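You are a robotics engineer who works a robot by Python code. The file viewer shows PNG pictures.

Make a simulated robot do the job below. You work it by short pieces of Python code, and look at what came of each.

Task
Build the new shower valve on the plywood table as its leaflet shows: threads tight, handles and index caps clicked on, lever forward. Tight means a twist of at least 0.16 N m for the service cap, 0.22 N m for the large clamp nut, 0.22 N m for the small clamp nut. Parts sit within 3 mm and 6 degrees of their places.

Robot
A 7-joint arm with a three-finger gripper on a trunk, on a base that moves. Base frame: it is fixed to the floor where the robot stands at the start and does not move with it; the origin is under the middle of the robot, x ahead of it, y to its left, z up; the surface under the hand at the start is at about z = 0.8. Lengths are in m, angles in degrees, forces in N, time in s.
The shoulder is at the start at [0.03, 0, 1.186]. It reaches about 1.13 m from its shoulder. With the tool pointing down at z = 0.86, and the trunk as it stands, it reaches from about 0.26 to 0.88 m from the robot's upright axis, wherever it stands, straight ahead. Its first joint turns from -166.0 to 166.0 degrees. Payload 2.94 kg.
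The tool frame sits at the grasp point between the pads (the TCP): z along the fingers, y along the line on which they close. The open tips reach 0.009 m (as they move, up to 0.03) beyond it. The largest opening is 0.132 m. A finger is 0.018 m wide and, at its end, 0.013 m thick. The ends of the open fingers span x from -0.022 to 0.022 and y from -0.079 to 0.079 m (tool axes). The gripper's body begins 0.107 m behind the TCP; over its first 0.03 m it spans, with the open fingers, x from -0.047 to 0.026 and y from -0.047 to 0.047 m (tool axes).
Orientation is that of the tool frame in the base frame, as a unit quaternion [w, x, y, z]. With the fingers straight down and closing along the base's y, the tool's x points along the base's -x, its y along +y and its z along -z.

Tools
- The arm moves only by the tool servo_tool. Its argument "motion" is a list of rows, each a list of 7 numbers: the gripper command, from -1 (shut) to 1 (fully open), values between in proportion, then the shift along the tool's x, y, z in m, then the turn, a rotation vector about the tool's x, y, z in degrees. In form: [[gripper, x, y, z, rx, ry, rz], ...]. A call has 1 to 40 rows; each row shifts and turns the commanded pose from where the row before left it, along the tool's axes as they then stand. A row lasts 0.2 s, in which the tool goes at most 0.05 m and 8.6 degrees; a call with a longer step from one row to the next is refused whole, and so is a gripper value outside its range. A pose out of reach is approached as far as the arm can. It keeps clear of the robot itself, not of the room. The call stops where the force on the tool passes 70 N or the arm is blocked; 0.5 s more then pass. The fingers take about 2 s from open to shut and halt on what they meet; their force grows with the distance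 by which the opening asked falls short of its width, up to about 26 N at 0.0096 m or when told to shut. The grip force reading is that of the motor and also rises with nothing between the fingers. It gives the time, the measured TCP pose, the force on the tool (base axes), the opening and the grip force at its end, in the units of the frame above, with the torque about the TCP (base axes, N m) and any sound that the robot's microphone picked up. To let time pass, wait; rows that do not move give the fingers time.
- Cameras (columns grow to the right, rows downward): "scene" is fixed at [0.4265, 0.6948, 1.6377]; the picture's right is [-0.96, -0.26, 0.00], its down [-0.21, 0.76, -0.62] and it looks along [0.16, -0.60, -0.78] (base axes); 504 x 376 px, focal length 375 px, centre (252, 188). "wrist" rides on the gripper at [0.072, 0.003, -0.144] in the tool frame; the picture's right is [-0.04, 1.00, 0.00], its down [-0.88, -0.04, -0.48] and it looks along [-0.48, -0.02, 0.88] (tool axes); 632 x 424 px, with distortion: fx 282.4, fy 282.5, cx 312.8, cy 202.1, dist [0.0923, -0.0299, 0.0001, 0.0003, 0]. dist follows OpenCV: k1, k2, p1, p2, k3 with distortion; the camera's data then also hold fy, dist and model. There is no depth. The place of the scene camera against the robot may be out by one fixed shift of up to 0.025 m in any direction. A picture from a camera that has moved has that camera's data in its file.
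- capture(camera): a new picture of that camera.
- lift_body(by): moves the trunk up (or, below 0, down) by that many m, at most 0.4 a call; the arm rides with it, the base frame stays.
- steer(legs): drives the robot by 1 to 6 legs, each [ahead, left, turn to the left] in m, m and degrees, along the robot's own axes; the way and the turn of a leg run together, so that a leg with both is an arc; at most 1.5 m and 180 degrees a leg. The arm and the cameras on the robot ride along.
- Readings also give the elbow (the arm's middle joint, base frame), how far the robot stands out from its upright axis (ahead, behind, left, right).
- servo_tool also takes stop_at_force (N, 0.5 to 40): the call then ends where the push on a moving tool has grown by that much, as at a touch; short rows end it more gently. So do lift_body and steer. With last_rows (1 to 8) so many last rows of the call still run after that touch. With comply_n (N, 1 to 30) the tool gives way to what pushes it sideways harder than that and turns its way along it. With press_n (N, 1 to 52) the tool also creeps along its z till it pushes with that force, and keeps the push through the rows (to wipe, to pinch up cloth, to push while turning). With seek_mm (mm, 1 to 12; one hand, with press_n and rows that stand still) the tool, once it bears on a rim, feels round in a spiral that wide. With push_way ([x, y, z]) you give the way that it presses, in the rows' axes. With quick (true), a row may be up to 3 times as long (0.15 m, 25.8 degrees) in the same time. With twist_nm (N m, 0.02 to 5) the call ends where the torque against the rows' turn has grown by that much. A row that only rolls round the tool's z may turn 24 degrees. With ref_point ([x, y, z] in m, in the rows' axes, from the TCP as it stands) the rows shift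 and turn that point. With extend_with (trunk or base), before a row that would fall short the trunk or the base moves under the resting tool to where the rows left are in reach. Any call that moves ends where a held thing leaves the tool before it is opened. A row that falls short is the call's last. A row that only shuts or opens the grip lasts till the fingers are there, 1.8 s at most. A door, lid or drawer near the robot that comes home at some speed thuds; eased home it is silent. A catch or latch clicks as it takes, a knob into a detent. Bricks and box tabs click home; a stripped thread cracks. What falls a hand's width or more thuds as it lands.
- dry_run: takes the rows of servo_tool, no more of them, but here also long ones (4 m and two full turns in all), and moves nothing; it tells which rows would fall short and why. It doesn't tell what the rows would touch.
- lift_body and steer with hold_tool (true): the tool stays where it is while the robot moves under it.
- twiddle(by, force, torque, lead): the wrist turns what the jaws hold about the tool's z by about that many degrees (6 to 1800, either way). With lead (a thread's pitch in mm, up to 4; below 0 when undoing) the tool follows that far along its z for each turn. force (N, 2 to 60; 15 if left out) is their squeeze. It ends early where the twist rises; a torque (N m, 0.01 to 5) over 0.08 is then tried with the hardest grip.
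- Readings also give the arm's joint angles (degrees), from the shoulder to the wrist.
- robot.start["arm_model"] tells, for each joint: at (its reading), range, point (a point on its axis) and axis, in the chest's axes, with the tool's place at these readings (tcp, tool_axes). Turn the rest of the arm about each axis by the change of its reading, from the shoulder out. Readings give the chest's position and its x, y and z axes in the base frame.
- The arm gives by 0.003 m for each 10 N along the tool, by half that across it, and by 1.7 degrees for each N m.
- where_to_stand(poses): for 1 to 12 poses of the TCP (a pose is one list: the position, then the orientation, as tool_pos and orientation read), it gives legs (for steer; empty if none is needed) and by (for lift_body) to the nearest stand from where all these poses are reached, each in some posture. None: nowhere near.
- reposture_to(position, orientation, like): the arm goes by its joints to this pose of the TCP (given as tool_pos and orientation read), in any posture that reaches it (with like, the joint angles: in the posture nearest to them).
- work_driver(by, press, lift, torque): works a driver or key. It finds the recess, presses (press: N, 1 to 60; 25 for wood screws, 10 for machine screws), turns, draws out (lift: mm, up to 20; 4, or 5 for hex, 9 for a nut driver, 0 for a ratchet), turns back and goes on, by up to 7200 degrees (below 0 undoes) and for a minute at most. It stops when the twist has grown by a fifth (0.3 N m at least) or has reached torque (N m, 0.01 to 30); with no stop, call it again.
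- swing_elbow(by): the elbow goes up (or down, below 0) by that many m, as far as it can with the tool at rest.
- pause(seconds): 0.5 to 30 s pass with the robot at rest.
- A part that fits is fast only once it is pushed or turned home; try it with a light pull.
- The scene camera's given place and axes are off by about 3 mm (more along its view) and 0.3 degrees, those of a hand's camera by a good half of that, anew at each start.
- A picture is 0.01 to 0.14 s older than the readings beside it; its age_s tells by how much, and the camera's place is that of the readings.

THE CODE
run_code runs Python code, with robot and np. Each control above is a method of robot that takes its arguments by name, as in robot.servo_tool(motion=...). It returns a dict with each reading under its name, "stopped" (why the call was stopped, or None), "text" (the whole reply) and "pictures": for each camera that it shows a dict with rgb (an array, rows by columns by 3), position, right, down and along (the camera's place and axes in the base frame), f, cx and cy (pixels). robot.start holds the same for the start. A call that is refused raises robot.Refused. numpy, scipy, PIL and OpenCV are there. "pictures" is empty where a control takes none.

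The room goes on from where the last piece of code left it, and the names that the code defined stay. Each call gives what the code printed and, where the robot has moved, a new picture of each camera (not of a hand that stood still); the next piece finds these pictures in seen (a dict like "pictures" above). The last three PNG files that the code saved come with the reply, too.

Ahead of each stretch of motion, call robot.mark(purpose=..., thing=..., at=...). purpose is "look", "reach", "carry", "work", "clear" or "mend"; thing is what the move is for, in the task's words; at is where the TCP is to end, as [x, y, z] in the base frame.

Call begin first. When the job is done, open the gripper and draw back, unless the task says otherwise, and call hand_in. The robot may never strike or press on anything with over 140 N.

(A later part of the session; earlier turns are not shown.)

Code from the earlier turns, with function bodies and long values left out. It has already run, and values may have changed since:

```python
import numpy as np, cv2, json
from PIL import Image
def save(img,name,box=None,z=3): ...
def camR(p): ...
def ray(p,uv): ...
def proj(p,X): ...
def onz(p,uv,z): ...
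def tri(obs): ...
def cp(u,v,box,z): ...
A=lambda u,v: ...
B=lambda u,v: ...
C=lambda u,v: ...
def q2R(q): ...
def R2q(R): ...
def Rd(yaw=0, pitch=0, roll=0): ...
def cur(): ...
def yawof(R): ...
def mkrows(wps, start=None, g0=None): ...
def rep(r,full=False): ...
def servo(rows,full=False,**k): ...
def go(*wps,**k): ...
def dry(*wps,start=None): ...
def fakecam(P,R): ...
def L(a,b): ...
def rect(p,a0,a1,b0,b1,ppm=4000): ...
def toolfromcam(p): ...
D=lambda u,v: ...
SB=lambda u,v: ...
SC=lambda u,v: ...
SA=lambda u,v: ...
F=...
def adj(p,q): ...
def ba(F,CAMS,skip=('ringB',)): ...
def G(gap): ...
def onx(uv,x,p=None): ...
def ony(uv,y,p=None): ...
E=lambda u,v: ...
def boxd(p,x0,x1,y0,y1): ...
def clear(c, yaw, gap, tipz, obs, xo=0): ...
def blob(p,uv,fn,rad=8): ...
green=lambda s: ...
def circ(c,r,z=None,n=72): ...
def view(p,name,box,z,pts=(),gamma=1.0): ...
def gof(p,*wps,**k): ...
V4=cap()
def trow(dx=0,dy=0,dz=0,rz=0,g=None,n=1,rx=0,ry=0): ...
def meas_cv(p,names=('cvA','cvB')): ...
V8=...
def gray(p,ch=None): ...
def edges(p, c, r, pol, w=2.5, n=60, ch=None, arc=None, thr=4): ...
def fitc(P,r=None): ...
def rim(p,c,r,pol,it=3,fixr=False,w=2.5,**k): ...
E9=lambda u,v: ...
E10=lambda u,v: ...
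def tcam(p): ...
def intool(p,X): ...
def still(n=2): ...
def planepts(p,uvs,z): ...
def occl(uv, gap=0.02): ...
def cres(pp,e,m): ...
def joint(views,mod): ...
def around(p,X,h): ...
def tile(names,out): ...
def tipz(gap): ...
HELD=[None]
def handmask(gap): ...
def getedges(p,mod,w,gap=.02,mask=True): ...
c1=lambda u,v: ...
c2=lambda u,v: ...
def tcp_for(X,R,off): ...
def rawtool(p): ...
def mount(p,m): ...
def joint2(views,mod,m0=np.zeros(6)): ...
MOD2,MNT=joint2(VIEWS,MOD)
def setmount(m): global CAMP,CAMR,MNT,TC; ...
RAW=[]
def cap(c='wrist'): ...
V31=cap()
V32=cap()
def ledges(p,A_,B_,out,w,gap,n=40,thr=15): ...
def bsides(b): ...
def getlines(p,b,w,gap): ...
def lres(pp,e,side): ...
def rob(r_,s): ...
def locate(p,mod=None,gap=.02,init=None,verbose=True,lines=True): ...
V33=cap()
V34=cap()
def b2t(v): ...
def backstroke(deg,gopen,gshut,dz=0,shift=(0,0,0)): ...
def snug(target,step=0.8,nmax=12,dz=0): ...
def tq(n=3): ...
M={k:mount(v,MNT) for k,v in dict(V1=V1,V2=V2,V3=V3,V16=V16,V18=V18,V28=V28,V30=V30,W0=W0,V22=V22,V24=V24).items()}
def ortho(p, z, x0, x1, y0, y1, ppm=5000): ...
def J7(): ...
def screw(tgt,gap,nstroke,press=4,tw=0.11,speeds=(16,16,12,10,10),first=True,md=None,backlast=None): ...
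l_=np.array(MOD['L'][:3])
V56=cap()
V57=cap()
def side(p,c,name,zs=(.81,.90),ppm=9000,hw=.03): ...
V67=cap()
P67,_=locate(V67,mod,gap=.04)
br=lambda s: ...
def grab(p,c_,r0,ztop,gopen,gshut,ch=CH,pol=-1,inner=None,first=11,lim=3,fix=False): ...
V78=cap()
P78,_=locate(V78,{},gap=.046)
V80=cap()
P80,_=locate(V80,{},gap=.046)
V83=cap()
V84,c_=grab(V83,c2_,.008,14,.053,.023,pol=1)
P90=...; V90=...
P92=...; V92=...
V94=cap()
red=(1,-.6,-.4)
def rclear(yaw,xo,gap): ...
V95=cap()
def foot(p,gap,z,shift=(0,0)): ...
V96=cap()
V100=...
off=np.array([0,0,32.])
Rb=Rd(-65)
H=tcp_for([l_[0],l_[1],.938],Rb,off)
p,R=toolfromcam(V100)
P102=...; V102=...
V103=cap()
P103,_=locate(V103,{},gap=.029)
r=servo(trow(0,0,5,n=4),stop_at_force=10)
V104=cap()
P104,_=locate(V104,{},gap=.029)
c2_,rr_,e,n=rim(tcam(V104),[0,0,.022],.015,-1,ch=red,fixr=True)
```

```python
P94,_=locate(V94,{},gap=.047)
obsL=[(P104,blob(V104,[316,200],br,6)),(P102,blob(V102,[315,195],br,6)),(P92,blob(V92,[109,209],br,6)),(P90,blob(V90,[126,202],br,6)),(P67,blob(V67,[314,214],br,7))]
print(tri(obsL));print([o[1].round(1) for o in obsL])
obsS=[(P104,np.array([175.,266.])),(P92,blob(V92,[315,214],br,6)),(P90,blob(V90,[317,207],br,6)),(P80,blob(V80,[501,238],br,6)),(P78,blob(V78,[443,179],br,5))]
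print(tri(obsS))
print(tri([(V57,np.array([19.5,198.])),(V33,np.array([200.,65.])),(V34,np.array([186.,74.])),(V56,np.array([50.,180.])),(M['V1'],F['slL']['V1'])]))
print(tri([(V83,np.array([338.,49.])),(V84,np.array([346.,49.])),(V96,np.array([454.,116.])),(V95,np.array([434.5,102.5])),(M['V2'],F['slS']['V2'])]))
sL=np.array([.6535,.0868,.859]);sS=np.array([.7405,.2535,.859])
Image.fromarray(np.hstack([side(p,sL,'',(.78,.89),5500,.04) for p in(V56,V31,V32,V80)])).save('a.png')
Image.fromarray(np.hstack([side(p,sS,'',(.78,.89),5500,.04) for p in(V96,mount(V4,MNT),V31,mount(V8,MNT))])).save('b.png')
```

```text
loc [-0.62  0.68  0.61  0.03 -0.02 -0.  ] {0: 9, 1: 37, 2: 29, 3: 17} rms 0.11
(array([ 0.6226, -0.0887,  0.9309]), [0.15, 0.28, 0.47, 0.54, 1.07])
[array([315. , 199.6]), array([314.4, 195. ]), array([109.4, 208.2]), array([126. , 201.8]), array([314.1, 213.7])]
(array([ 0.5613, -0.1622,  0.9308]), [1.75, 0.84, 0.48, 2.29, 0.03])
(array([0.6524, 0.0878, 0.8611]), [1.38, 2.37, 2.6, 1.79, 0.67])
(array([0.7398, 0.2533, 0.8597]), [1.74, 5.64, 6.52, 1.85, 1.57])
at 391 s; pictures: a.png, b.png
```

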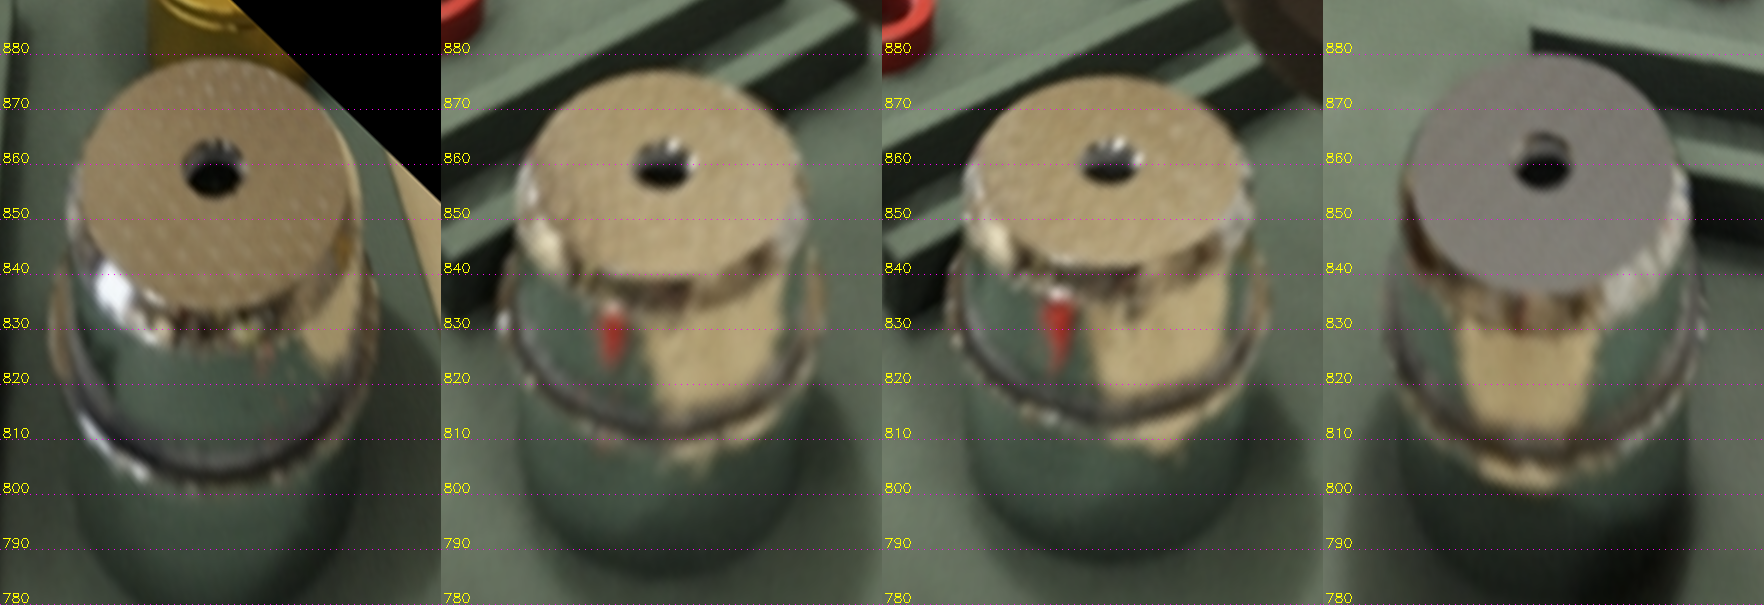

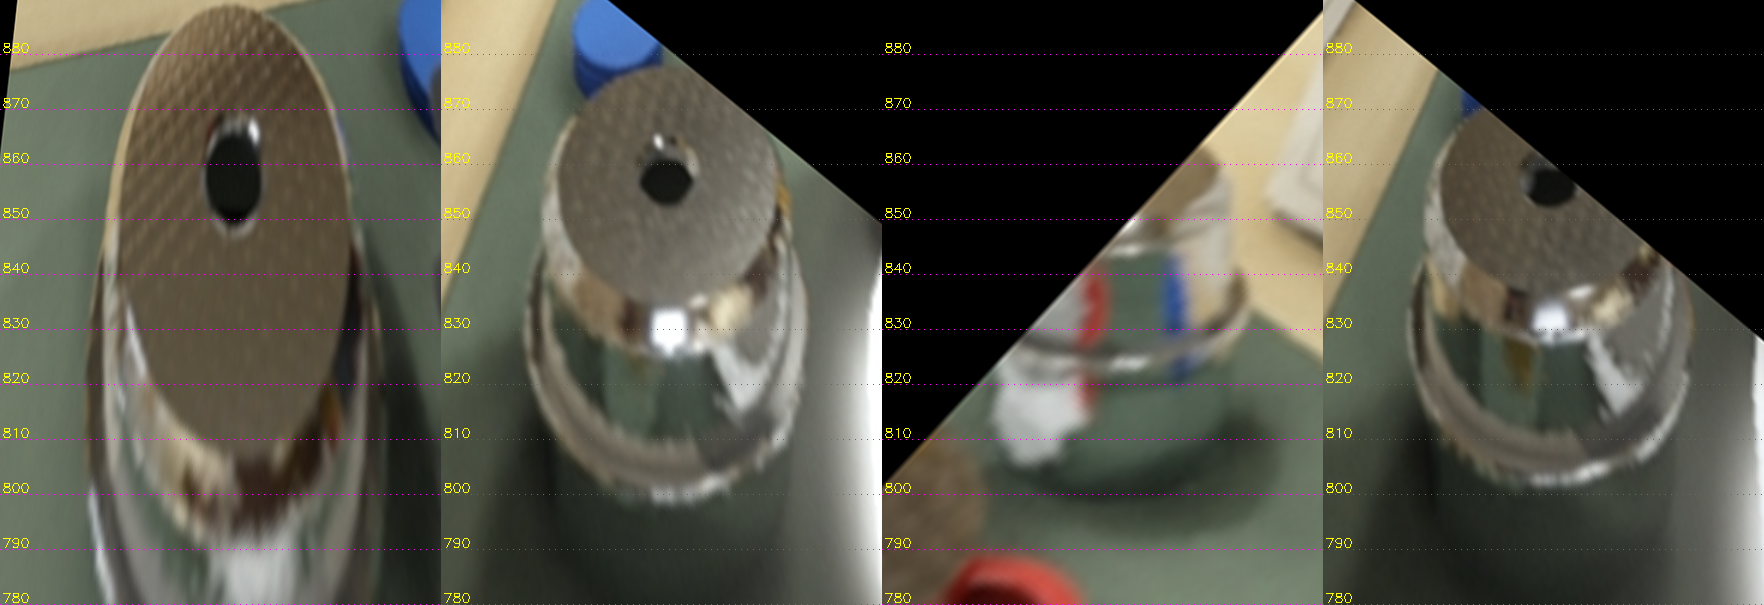

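```python
HELD[0]=None
robot.mark(purpose='clear',thing='red ring',at=[l_[0],l_[1],0.968])
r=servo(trow(0,0,-3.0)+trow(g=G(.04)))
V105=cap();p,R=toolfromcam(V105)
sL=np.array([.653,.0872,.860])
robot.mark(purpose='reach',thing='large sleeve',at=[sL[0],sL[1],0.873])
r=gof(V105,(p+[0,0,.03],None,None,.015),(p+[0,0.005,.05],None,G(.045),.02),([.645,.03,.965],Rd(-65),G(.062),.03),([sL[0],sL[1]-.005,.93],Rd(-65),G(.066),.03),([sL[0],sL[1],.902],None,None,.012),*still(3))
V106=cap()
c2_,r2_,e,n=rim(V106,sL,.0055,1,w=6);print(c2_,r2_,e,n,intool(V106,c2_))
view(V106,'a.png',(230,90,410,240),6,[circ(c2_,.024),circ(c2_,.029,.839),circ(c2_,r2_),circ(c2_,.026,.856)])
```

```text
t 391.8 p [ 0.6216 -0.0875  0.9165] yaw -65.3 z [ 0.0066  0.0029 -1.    ] F [-0.2, 0.6, 0.7] T [0.03, 0.01, -0.02] gap 0.0404 0.1 J [8.7, 22.6, 34.0, 83.7, 0.4, 39.0, 56.3] stop: None
    {"joints allow a turn about the tool's z of": [110.0, -220.0]}
t 395.3 p [0.6523 0.0855 0.9023] yaw -64.8 z [-0.0006  0.0028 -1.    ] F [-0.1, 0.0, 1.2] T [0.0, 0.01, -0.01] gap 0.0661 0.0 J [-7.8, 28.1, 32.4, 78.3, 0.2, 41.0, 72.6] stop: None
    {'mean force': [0.39, -0.05, -0.27], "joints allow a turn about the tool's z of": [100.0, -240.0]}
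[0.6537 0.088  0.86  ] 0.004859300368337556 0.31 60 [ 0.1   0.86 42.27]
at 395 s; pictures: scene, wrist, a.png
```

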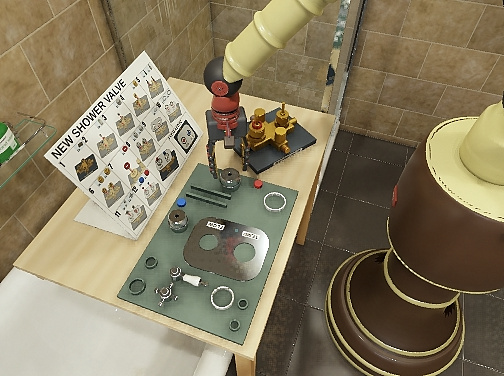

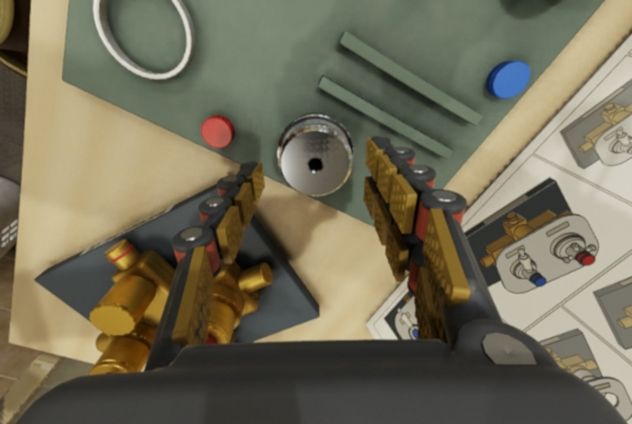

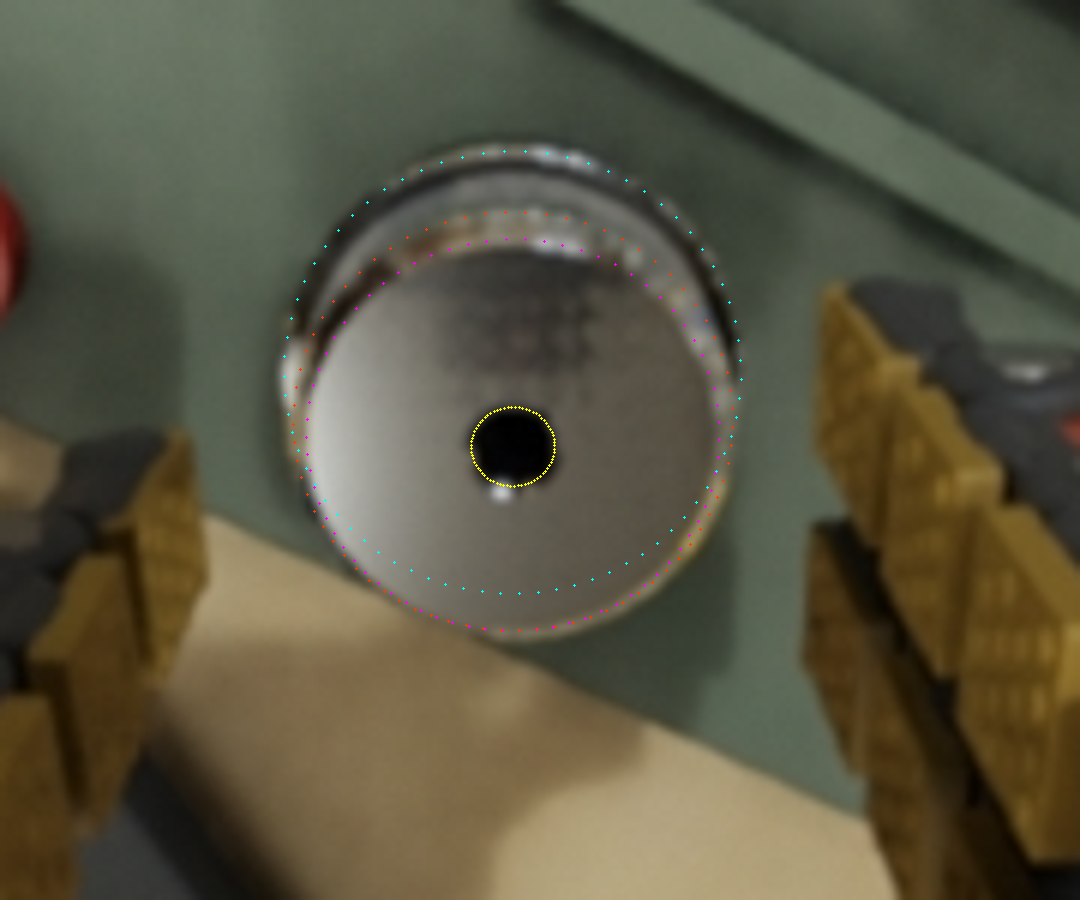

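```python
print(cur())
```

```text
(array([0.6523, 0.0855, 0.9023]), Rotation.from_matrix(array([[-0.4252,  0.9051, -0.0006],
                            [ 0.9051,  0.4252,  0.0028],
                            [ 0.0028,  0.0006, -1.    ]])))
at 395 s; pictures: none, as the robot has not moved
```

```python
V=cap();print(intool(V,c2_))
view(V,'a.png',(0,0,632,424),2,[circ(c2_,.005),circ(c2_,.024)]+foot(V,.066,.843))
S=cap('scene');view(S,'b.png',(0,0,504,376),2.5)
```

```text
[ 0.1   0.86 42.27]
at 395 s; pictures: a.png, b.png
```

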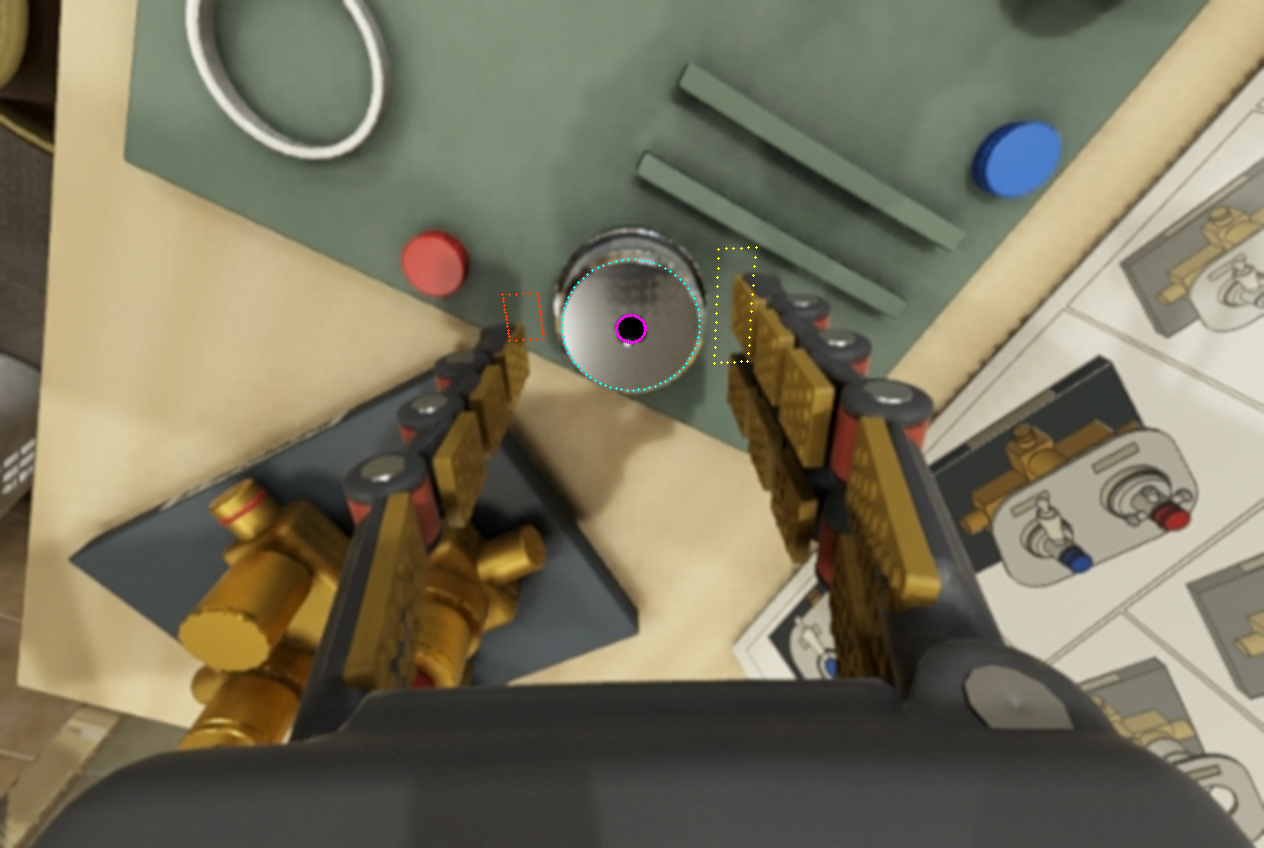

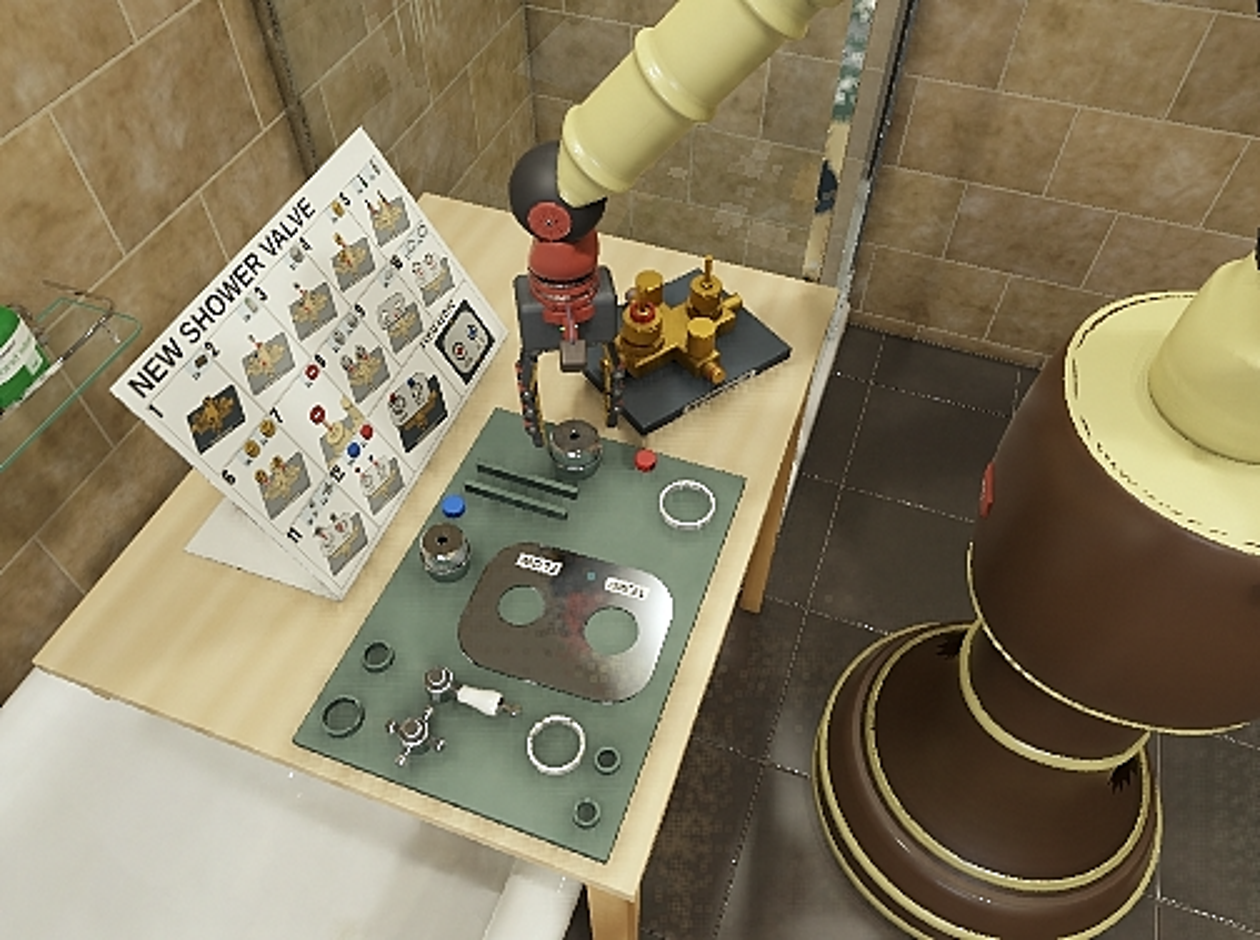

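```python
robot.mark(purpose='reach',thing='large sleeve',at=[0.6537,0.088,0.873])
V107,c3_=grab(V106,c2_,.005,13,.066,.041,ch=None,pol=1)
view(V107,'a.png',around(V107,c3_,90),5,[circ(c3_,.005),circ(c3_,.024)])
```

```text
t 397.2 p [0.6542 0.0887 0.8726] yaw -64.8 z [-0.0017  0.0011 -1.    ] F [0.1, -0.3, -0.1] T [0.02, -0.01, 0.0] gap 0.0661 0.1 J [-7.9, 30.5, 33.3, 77.3, 0.2, 38.8, 72.6] stop: None
    {'mean force': [0.5, -0.28, -0.37], "joints allow a turn about the tool's z of": [100.0, -240.0]}
[0.6534 0.0875 0.86  ] 0.005339219461010551 0.19 53 [-1.14 -0.45 13.49]
t 398.9 p [0.6538 0.0873 0.8729] yaw -64.8 z [ 0.  0. -1.] F [-0.4, -0.6, 0.8] T [-0.03, -0.03, -0.02] gap 0.0523 25.7 J [-7.8, 30.4, 33.3, 77.4, 0.0, 38.7, 72.7] stop: None
    {'mean force': [0.22, -0.17, 0.11], "joints allow a turn about the tool's z of": [100.0, -240.0]}
[0.6526 0.0873 0.86  ] 0.005088244199844229 0.39 60 [ 1.45 -0.32 12.64]
at 399 s; pictures: scene, wrist, a.png
```

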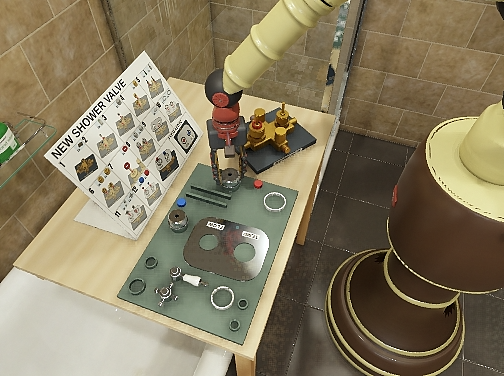

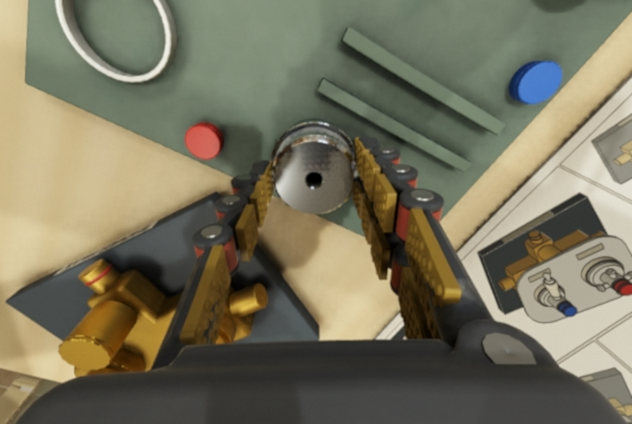

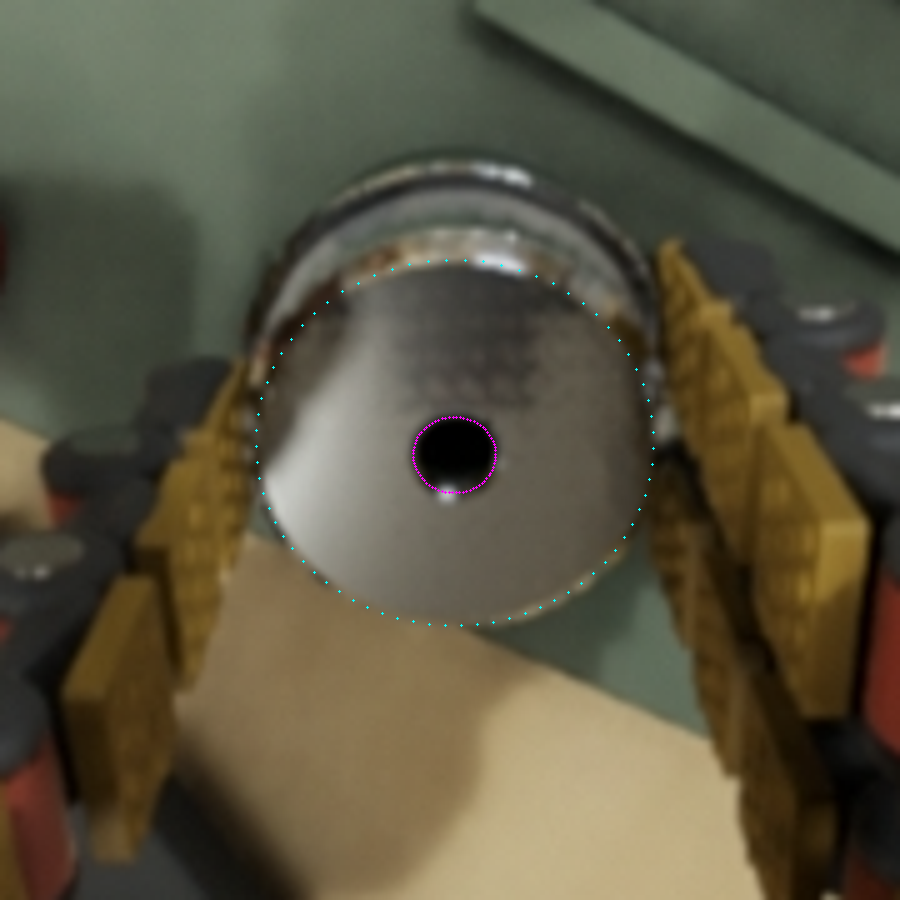

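```python
robot.mark(purpose='carry',thing='large sleeve',at=[0.6226,-0.0887,0.917])
r=servo(trow(0,0,-15,n=3))
V108=cap();T108=tcam(V108)
def held(V,c0,r0,pol=1,ch=None,w=4,arc=None,fixr=False):
    T=tcam(V);c,rr,e,n=rim(T,np.array(c0)/1000,r0,pol,w=w,ch=ch,arc=arc,fixr=fixr);return (c*1000).round(2),round(rr*1000,2),e,n
print(held(V107,[1.4,-.3,12.64],.005),held(V108,[1.4,-.3,12.64],.005))
view(T108,'a.png',around(T108,np.array([1.4,-.3,12.64])/1000,90),5,[circ(np.array([1.4,-.3,12.64])/1000,.005),circ(np.array([1.4,-.3,12.64])/1000,.024),circ(np.array([1.4,-.3,33.6])/1000,.029),circ(np.array([1.4,-.3,60.1])/1000,.026)])
```

```text
t 400.1 p [0.6554 0.0866 0.8883] yaw -64.8 z [ 0.  0. -1.] F [0.9, -0.2, -1.0] T [0.01, -0.03, -0.01] gap 0.0523 26.1 J [-7.8, 29.3, 32.8, 77.8, 0.1, 39.9, 72.6] stop: None
    {"joints allow a turn about the tool's z of": [100.0, -240.0]}
(array([ 1.43, -0.3 , 12.64]), np.float64(5.1), np.float64(0.37), 59) (array([ 1.37, -0.16, 12.64]), np.float64(5.52), np.float64(0.4), 57)
at 400 s; pictures: scene, wrist, a.png
```

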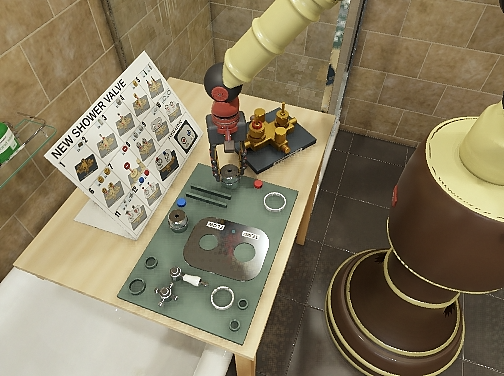

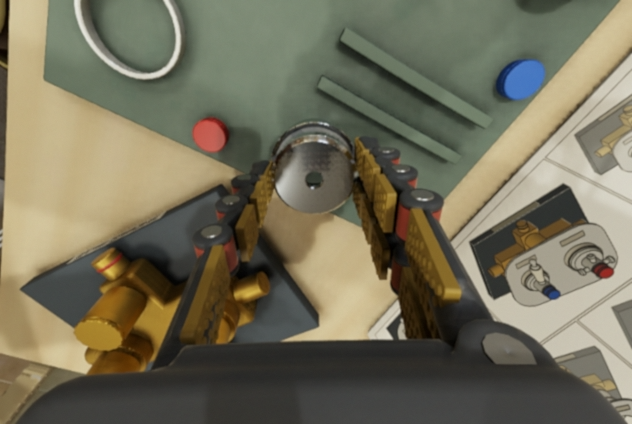

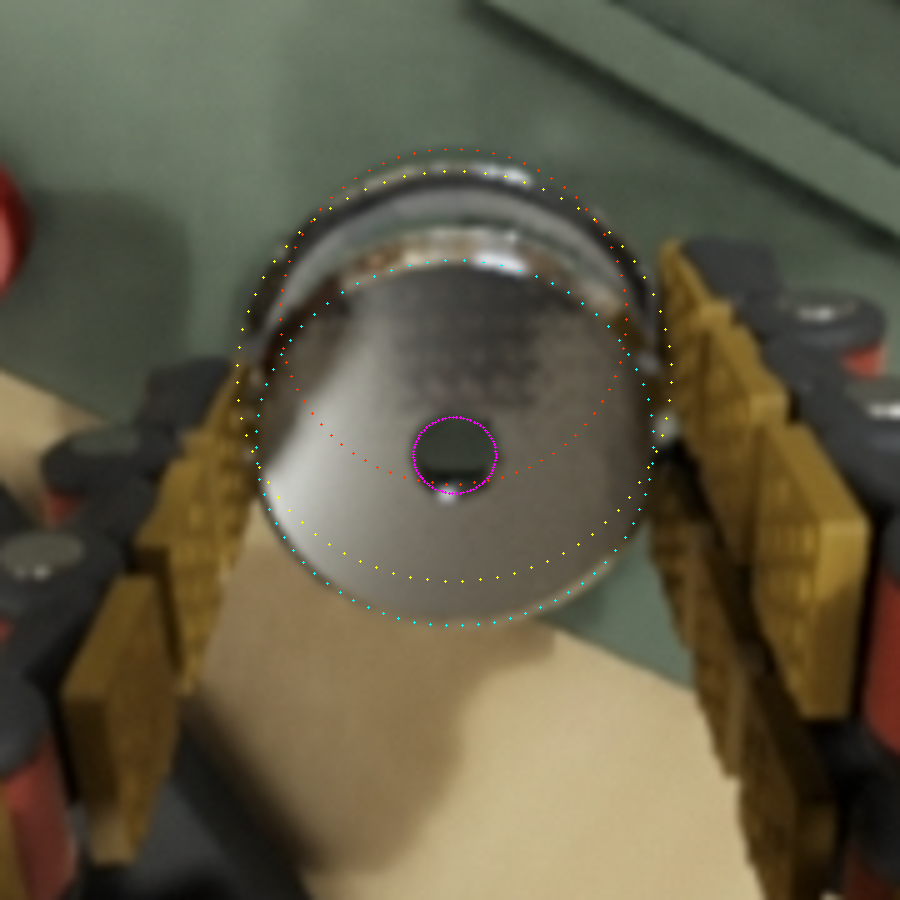

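```python
def ov(V,c,nm,h=70,z=6):
    c=np.array(c)
    view(V,nm,around(V,c-[0,0,.01],h),z,[circ(c,.005),circ(c,.024),circ(c,.029,c[2]-.021),circ(c,.026,c[2]-.0475)],gamma=.7)
ov(V106,c2_,'a.png',55,8)
print(len(RAW))
Vb=RAW[-3];cb=np.array([0.6534,0.0875,0.86]);print(Vb['read'])
ov(Vb,cb,'b.png',65,7)
ov(V107,c3_,'c.png',65,7)
```

```text
98
[0.6542 0.0887 0.8726]
at 400 s; pictures: a.png, b.png, c.png
```

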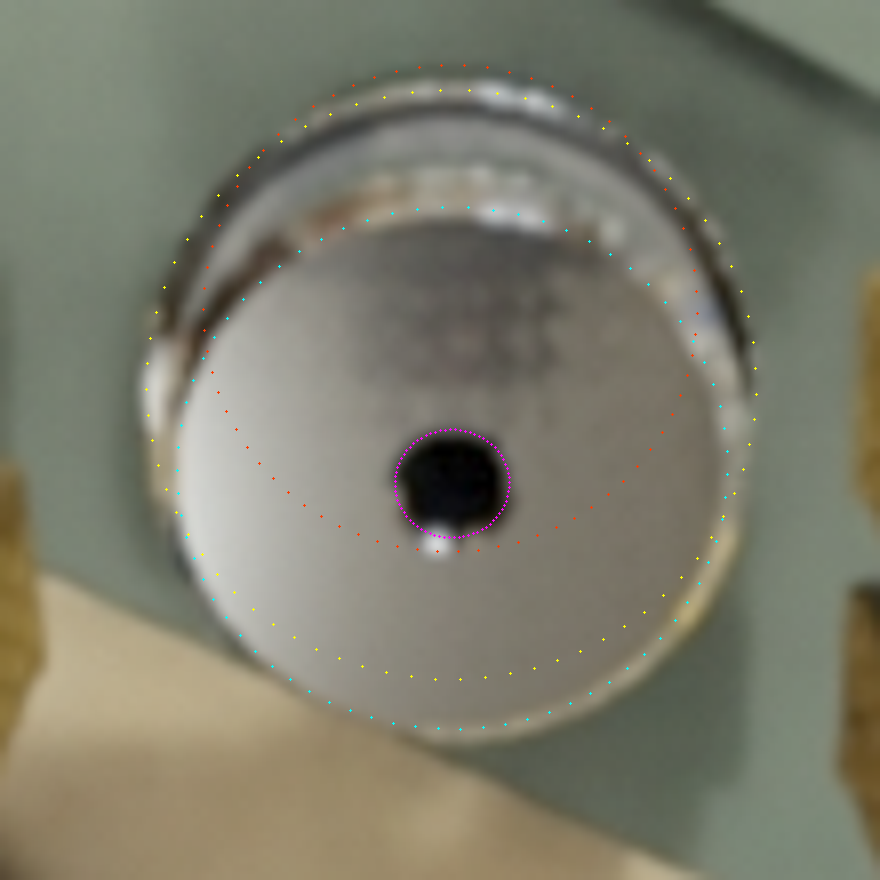

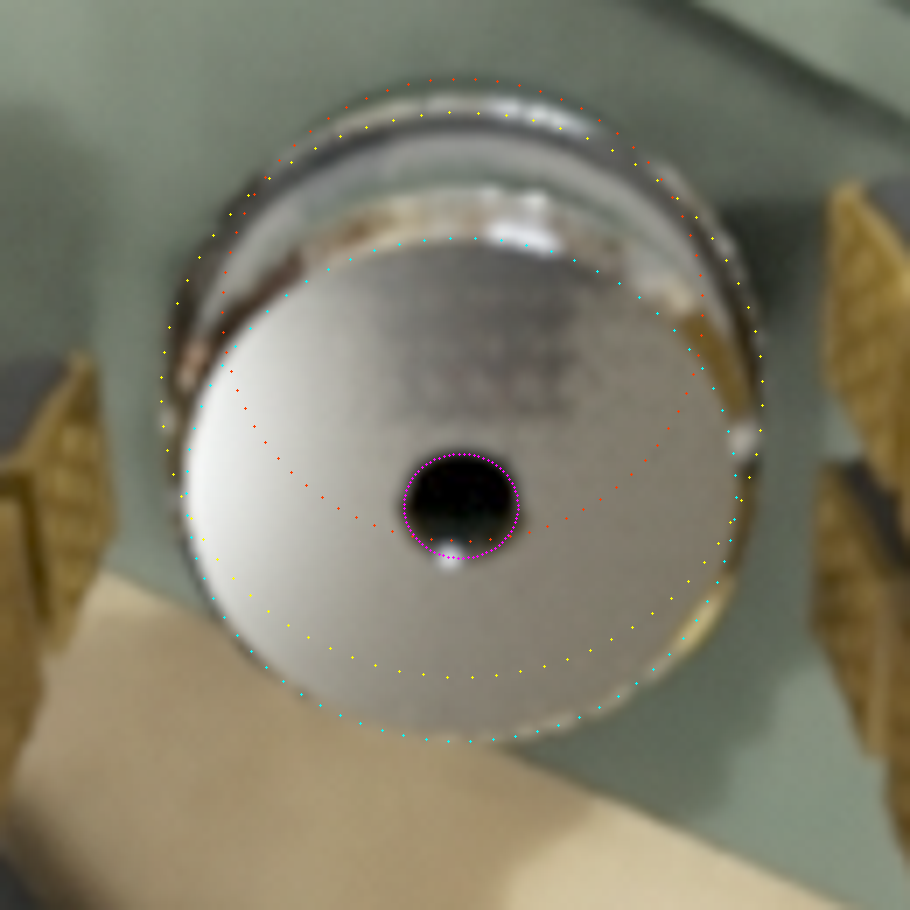

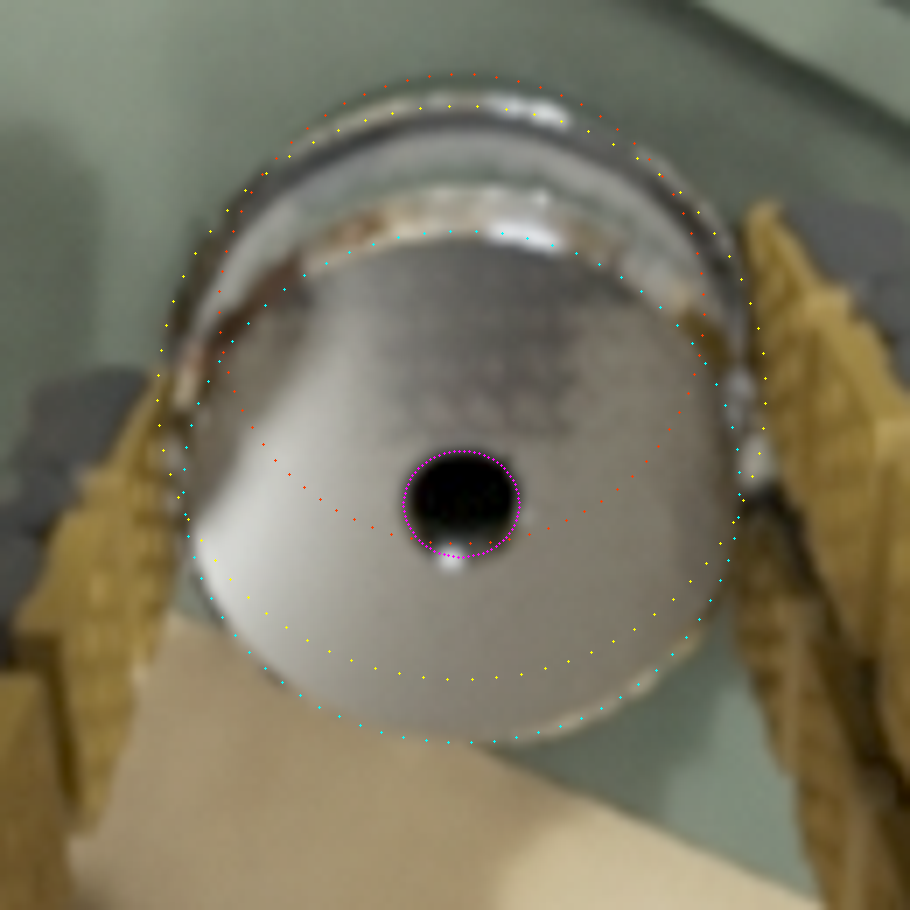

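```python
dark=lambda s:(s.mean(2).max()-s.mean(2))
def gallery(X,pics,h=14,z=4,cols=10,name='a.png',pts=None):
    ims=[];idx=[]
    for k,p in pics:
        Xc=camR(p)@(np.array(X)-p['position'])
        if Xc[2]<.05: continue
        u,v=proj(p,X)[0]
        if not(h<u<632-h and h<v<345-h) or abs(Xc[0]/Xc[2])>1.1 or abs(Xc[1]/Xc[2])>.8: continue
        view(p,'t.png',around(p,X,h),z,[np.array([X])] if pts is None else pts);im=np.array(Image.open('t.png'));cv2.putText(im,str(k),(2,12),0,.45,(255,255,0),1);ims.append(im);idx.append(k)
    s=ims[0].shape[0];rows=(len(ims)+cols-1)//cols;o=np.zeros((rows*s,cols*s,3),np.uint8)
    for i,im in enumerate(ims):o[i//cols*s:i//cols*s+im.shape[0],i%cols*s:i%cols*s+im.shape[1]]=im
    Image.fromarray(o).save(name);return idx
PICS=list(M.items())+list(enumerate(RAW))
print(gallery([0.6535,0.0877,0.860],PICS,name='a.png'))
print(gallery([0.740,0.2535,0.860],PICS,name='b.png'))
```

```text
['V1', 'V2', 'W0', 'V22', 'V24', 0, 1, 2, 3, 4, 5, 6, 7, 8, 12, 14, 16, 17, 21, 22, 30, 31, 32, 33, 34, 35, 38, 39, 40, 41, 42, 51, 52, 53, 54, 55, 56, 57, 58, 59, 60, 61, 62, 72, 82, 85, 87, 93, 94, 95, 96, 97]
['V1', 'V2', 'V3', 'V16', 'W0', 2, 63, 64, 65, 66, 67, 68, 69, 70, 71, 82, 83, 84, 85, 86, 87]
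at 400 s; pictures: a.png, t.png, b.png
```

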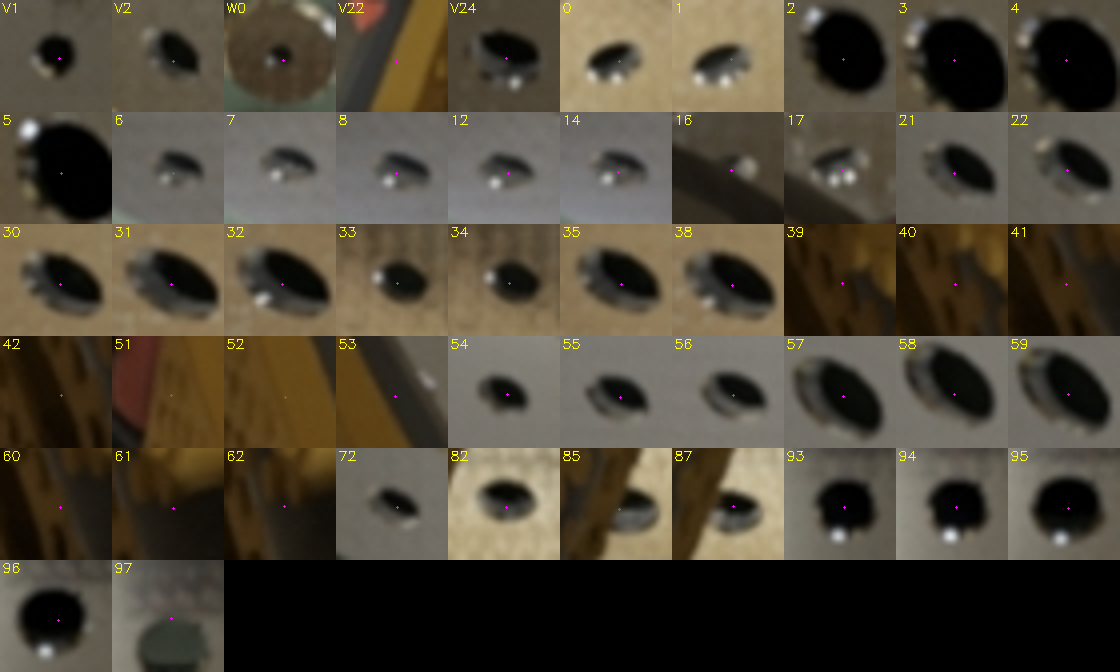

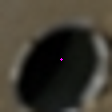

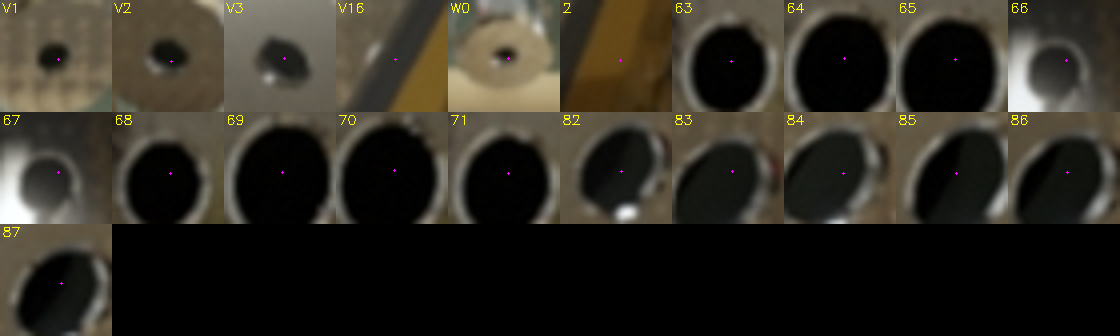

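```python
OFF=np.array([1.0,-.25,12.64]);R_=Rd(-64.8)
Ls=np.array([0.6226,-0.0885,0.931]);Ss=np.array([0.5615,-0.1621,0.931])
P=tcp_for([Ls[0],Ls[1],0.946],R_,OFF);print(P)
r=go(([0.652,0.07,0.945],R_,None,.035),([0.640,0.005,0.998],R_,None,.04),([P[0]+.002,P[1]+.012,1.004],R_,None,.035),([P[0],P[1],0.996],R_,None,.015),(P,R_,None,.015),*still(3))
V109=cap();HELD[0]=(.031,.010,.062)
V109c,q=locate(V109,{},gap=.052)
print(held(V109,OFF,.005),intool(V109c,Ls),intool(V109,Ls))
view(V109c,'a.png',around(V109c,Ls-[0,0,.02],90),5,[circ(Ls,.0043),circ(Ls,.023,.8875),circ(Ls,.026,.8575)],gamma=.7)
```

```text
[ 0.6233 -0.0893  0.9586]
t 403.2 p [ 0.6201 -0.0896  0.9581] yaw -64.8 z [ 0.  0. -1.] F [-0.4, -0.3, -0.4] T [-0.02, -0.02, -0.02] gap 0.0523 26.1 J [8.7, 19.7, 32.3, 84.6, 0.1, 43.2, 56.1] stop: None
    {'mean force': [0.18, -0.02, -0.94], "joints allow a turn about the tool's z of": [110.0, -220.0]}
loc [-0.08 -1.43 -0.26 -0.03  0.   -0.01] {0: 28, 1: 21, 2: 36} rms 0.17
(array([ 1.58, -0.29, 12.64]), np.float64(5.55), np.float64(0.32), 60) [ 0.12  3.69 27.43] [-1.21  2.96 27.65]
at 403 s; pictures: scene, wrist, a.png
```

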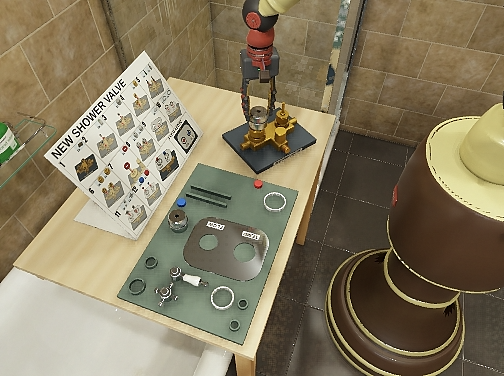

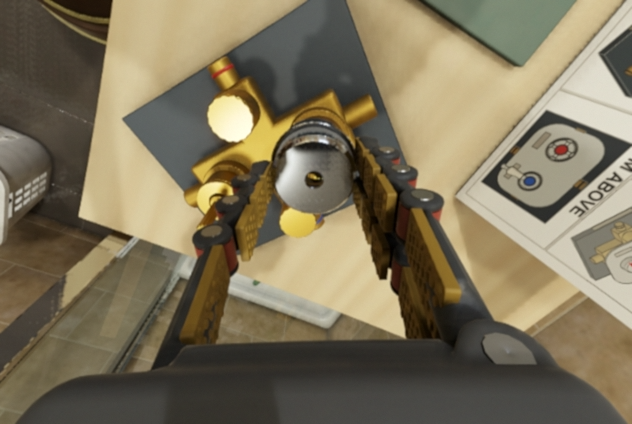

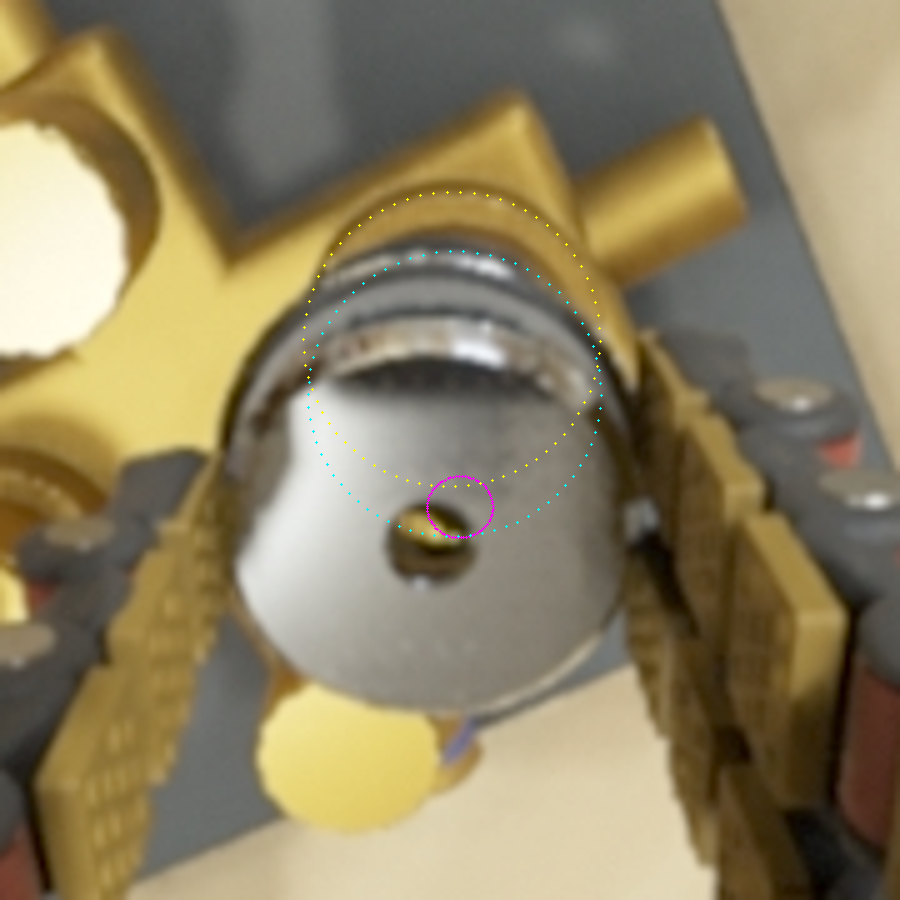

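```python
r=servo(trow(-.9,3.7,3,n=2)+trow(0,0,4,n=1)+trow(n=3),stop_at_force=5)
V110=cap();V110c,q=locate(V110,{},gap=.052)
print(held(V110,OFF,.005),intool(V110c,Ls),intool(V110,Ls))
view(V110c,'a.png',around(V110c,Ls-[0,0,.015],60),7,[circ(Ls,.0043,n=24),circ(Ls,.023,.8875),circ(Ls,.026,.8575)],gamma=.7)
```

```text
t 404.6 p [ 0.6258 -0.0903  0.952 ] yaw -64.8 z [-0.0006  0.0028 -1.    ] F [-0.5, -0.4, 0.1] T [0.01, 0.0, -0.01] gap 0.0523 25.9 J [8.6, 20.8, 32.3, 83.7, 0.1, 43.0, 56.1] stop: None
    {'mean force': [0.35, -0.07, -0.67], "joints allow a turn about the tool's z of": [110.0, -220.0]}
loc [ 0.15 -1.37  0.19 -0.06  0.01  0.01] {0: 27, 1: 19, 2: 33} rms 0.19
(array([ 1.67, -0.26, 12.64]), np.float64(5.66), np.float64(0.38), 52) [ 2.69 -1.39 20.92] [ 1.24 -1.92 20.66]
at 405 s; pictures: scene, wrist, a.png
```

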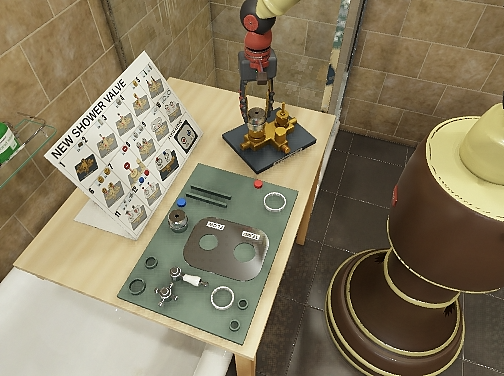

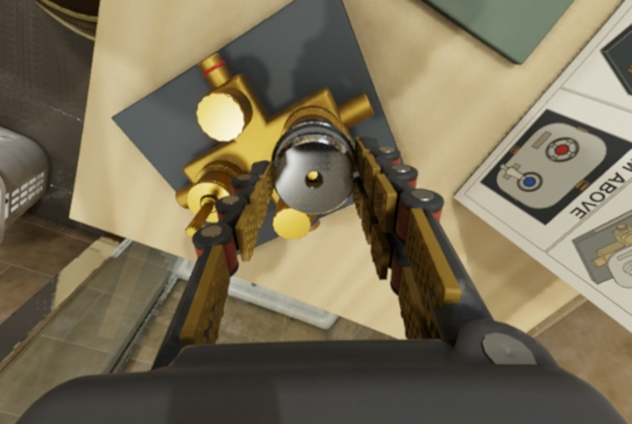

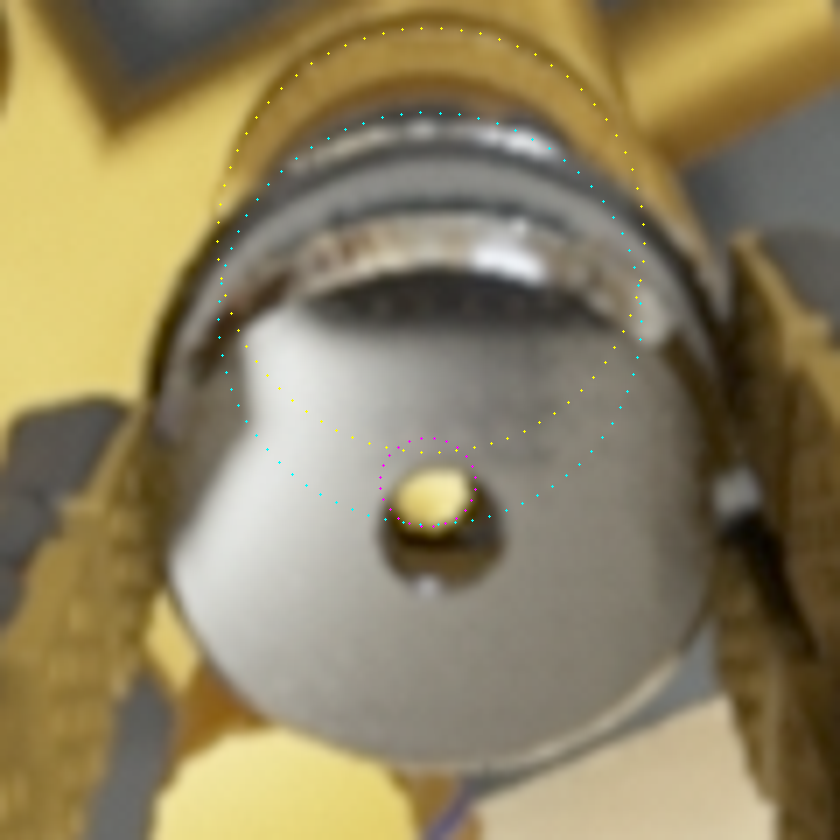

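```python
r=servo(trow(.5,-.7,2.5,n=1)+trow(0,0,15,n=5)+trow(0,0,20,n=5),stop_at_force=6,full=False)
V111=cap();V111c,q=locate(V111,{},gap=.052)
print(held(V111,OFF,.005),intool(V111c,Ls),intool(V111,Ls))
view(V111c,'a.png',around(V111c,Ls-[0,0,.025],75),6,[circ(Ls,.0043,n=24),circ(Ls,.026,.8575)],gamma=.7)
```

```text
t 407.4 p [ 0.6244 -0.0884  0.9218] yaw -64.8 z [-0.0006  0.0028 -1.    ] F [-0.7, 0.0, -0.9] T [-0.05, 0.02, -0.03] gap 0.0523 25.8 J [8.6, 23.0, 33.5, 83.1, 0.1, 40.2, 56.2] stop: stopped in row 11: the force on the tool changed by as much as was asked; the commanded pose now lies on the row's line, as far along as the tool got
    {"joints allow a turn about the tool's z of": [110.0, -220.0], 'stopped in row 11': "the force on the tool changed by as much as was asked; the commanded pose now lies on the row's line, as far along as the tool got"}
loc [-0.54 -0.09  0.05 -0.02 -0.01 -0.05] {0: 25, 1: 18, 2: 31, 3: 6} rms 0.14
(array([ 1.3 , -0.17, 12.64]), np.float64(5.85), np.float64(0.24), 47) [  1.89  -0.99 -10.01] [  2.    -1.57 -10.08]
at 407 s; pictures: scene, wrist, a.png
```

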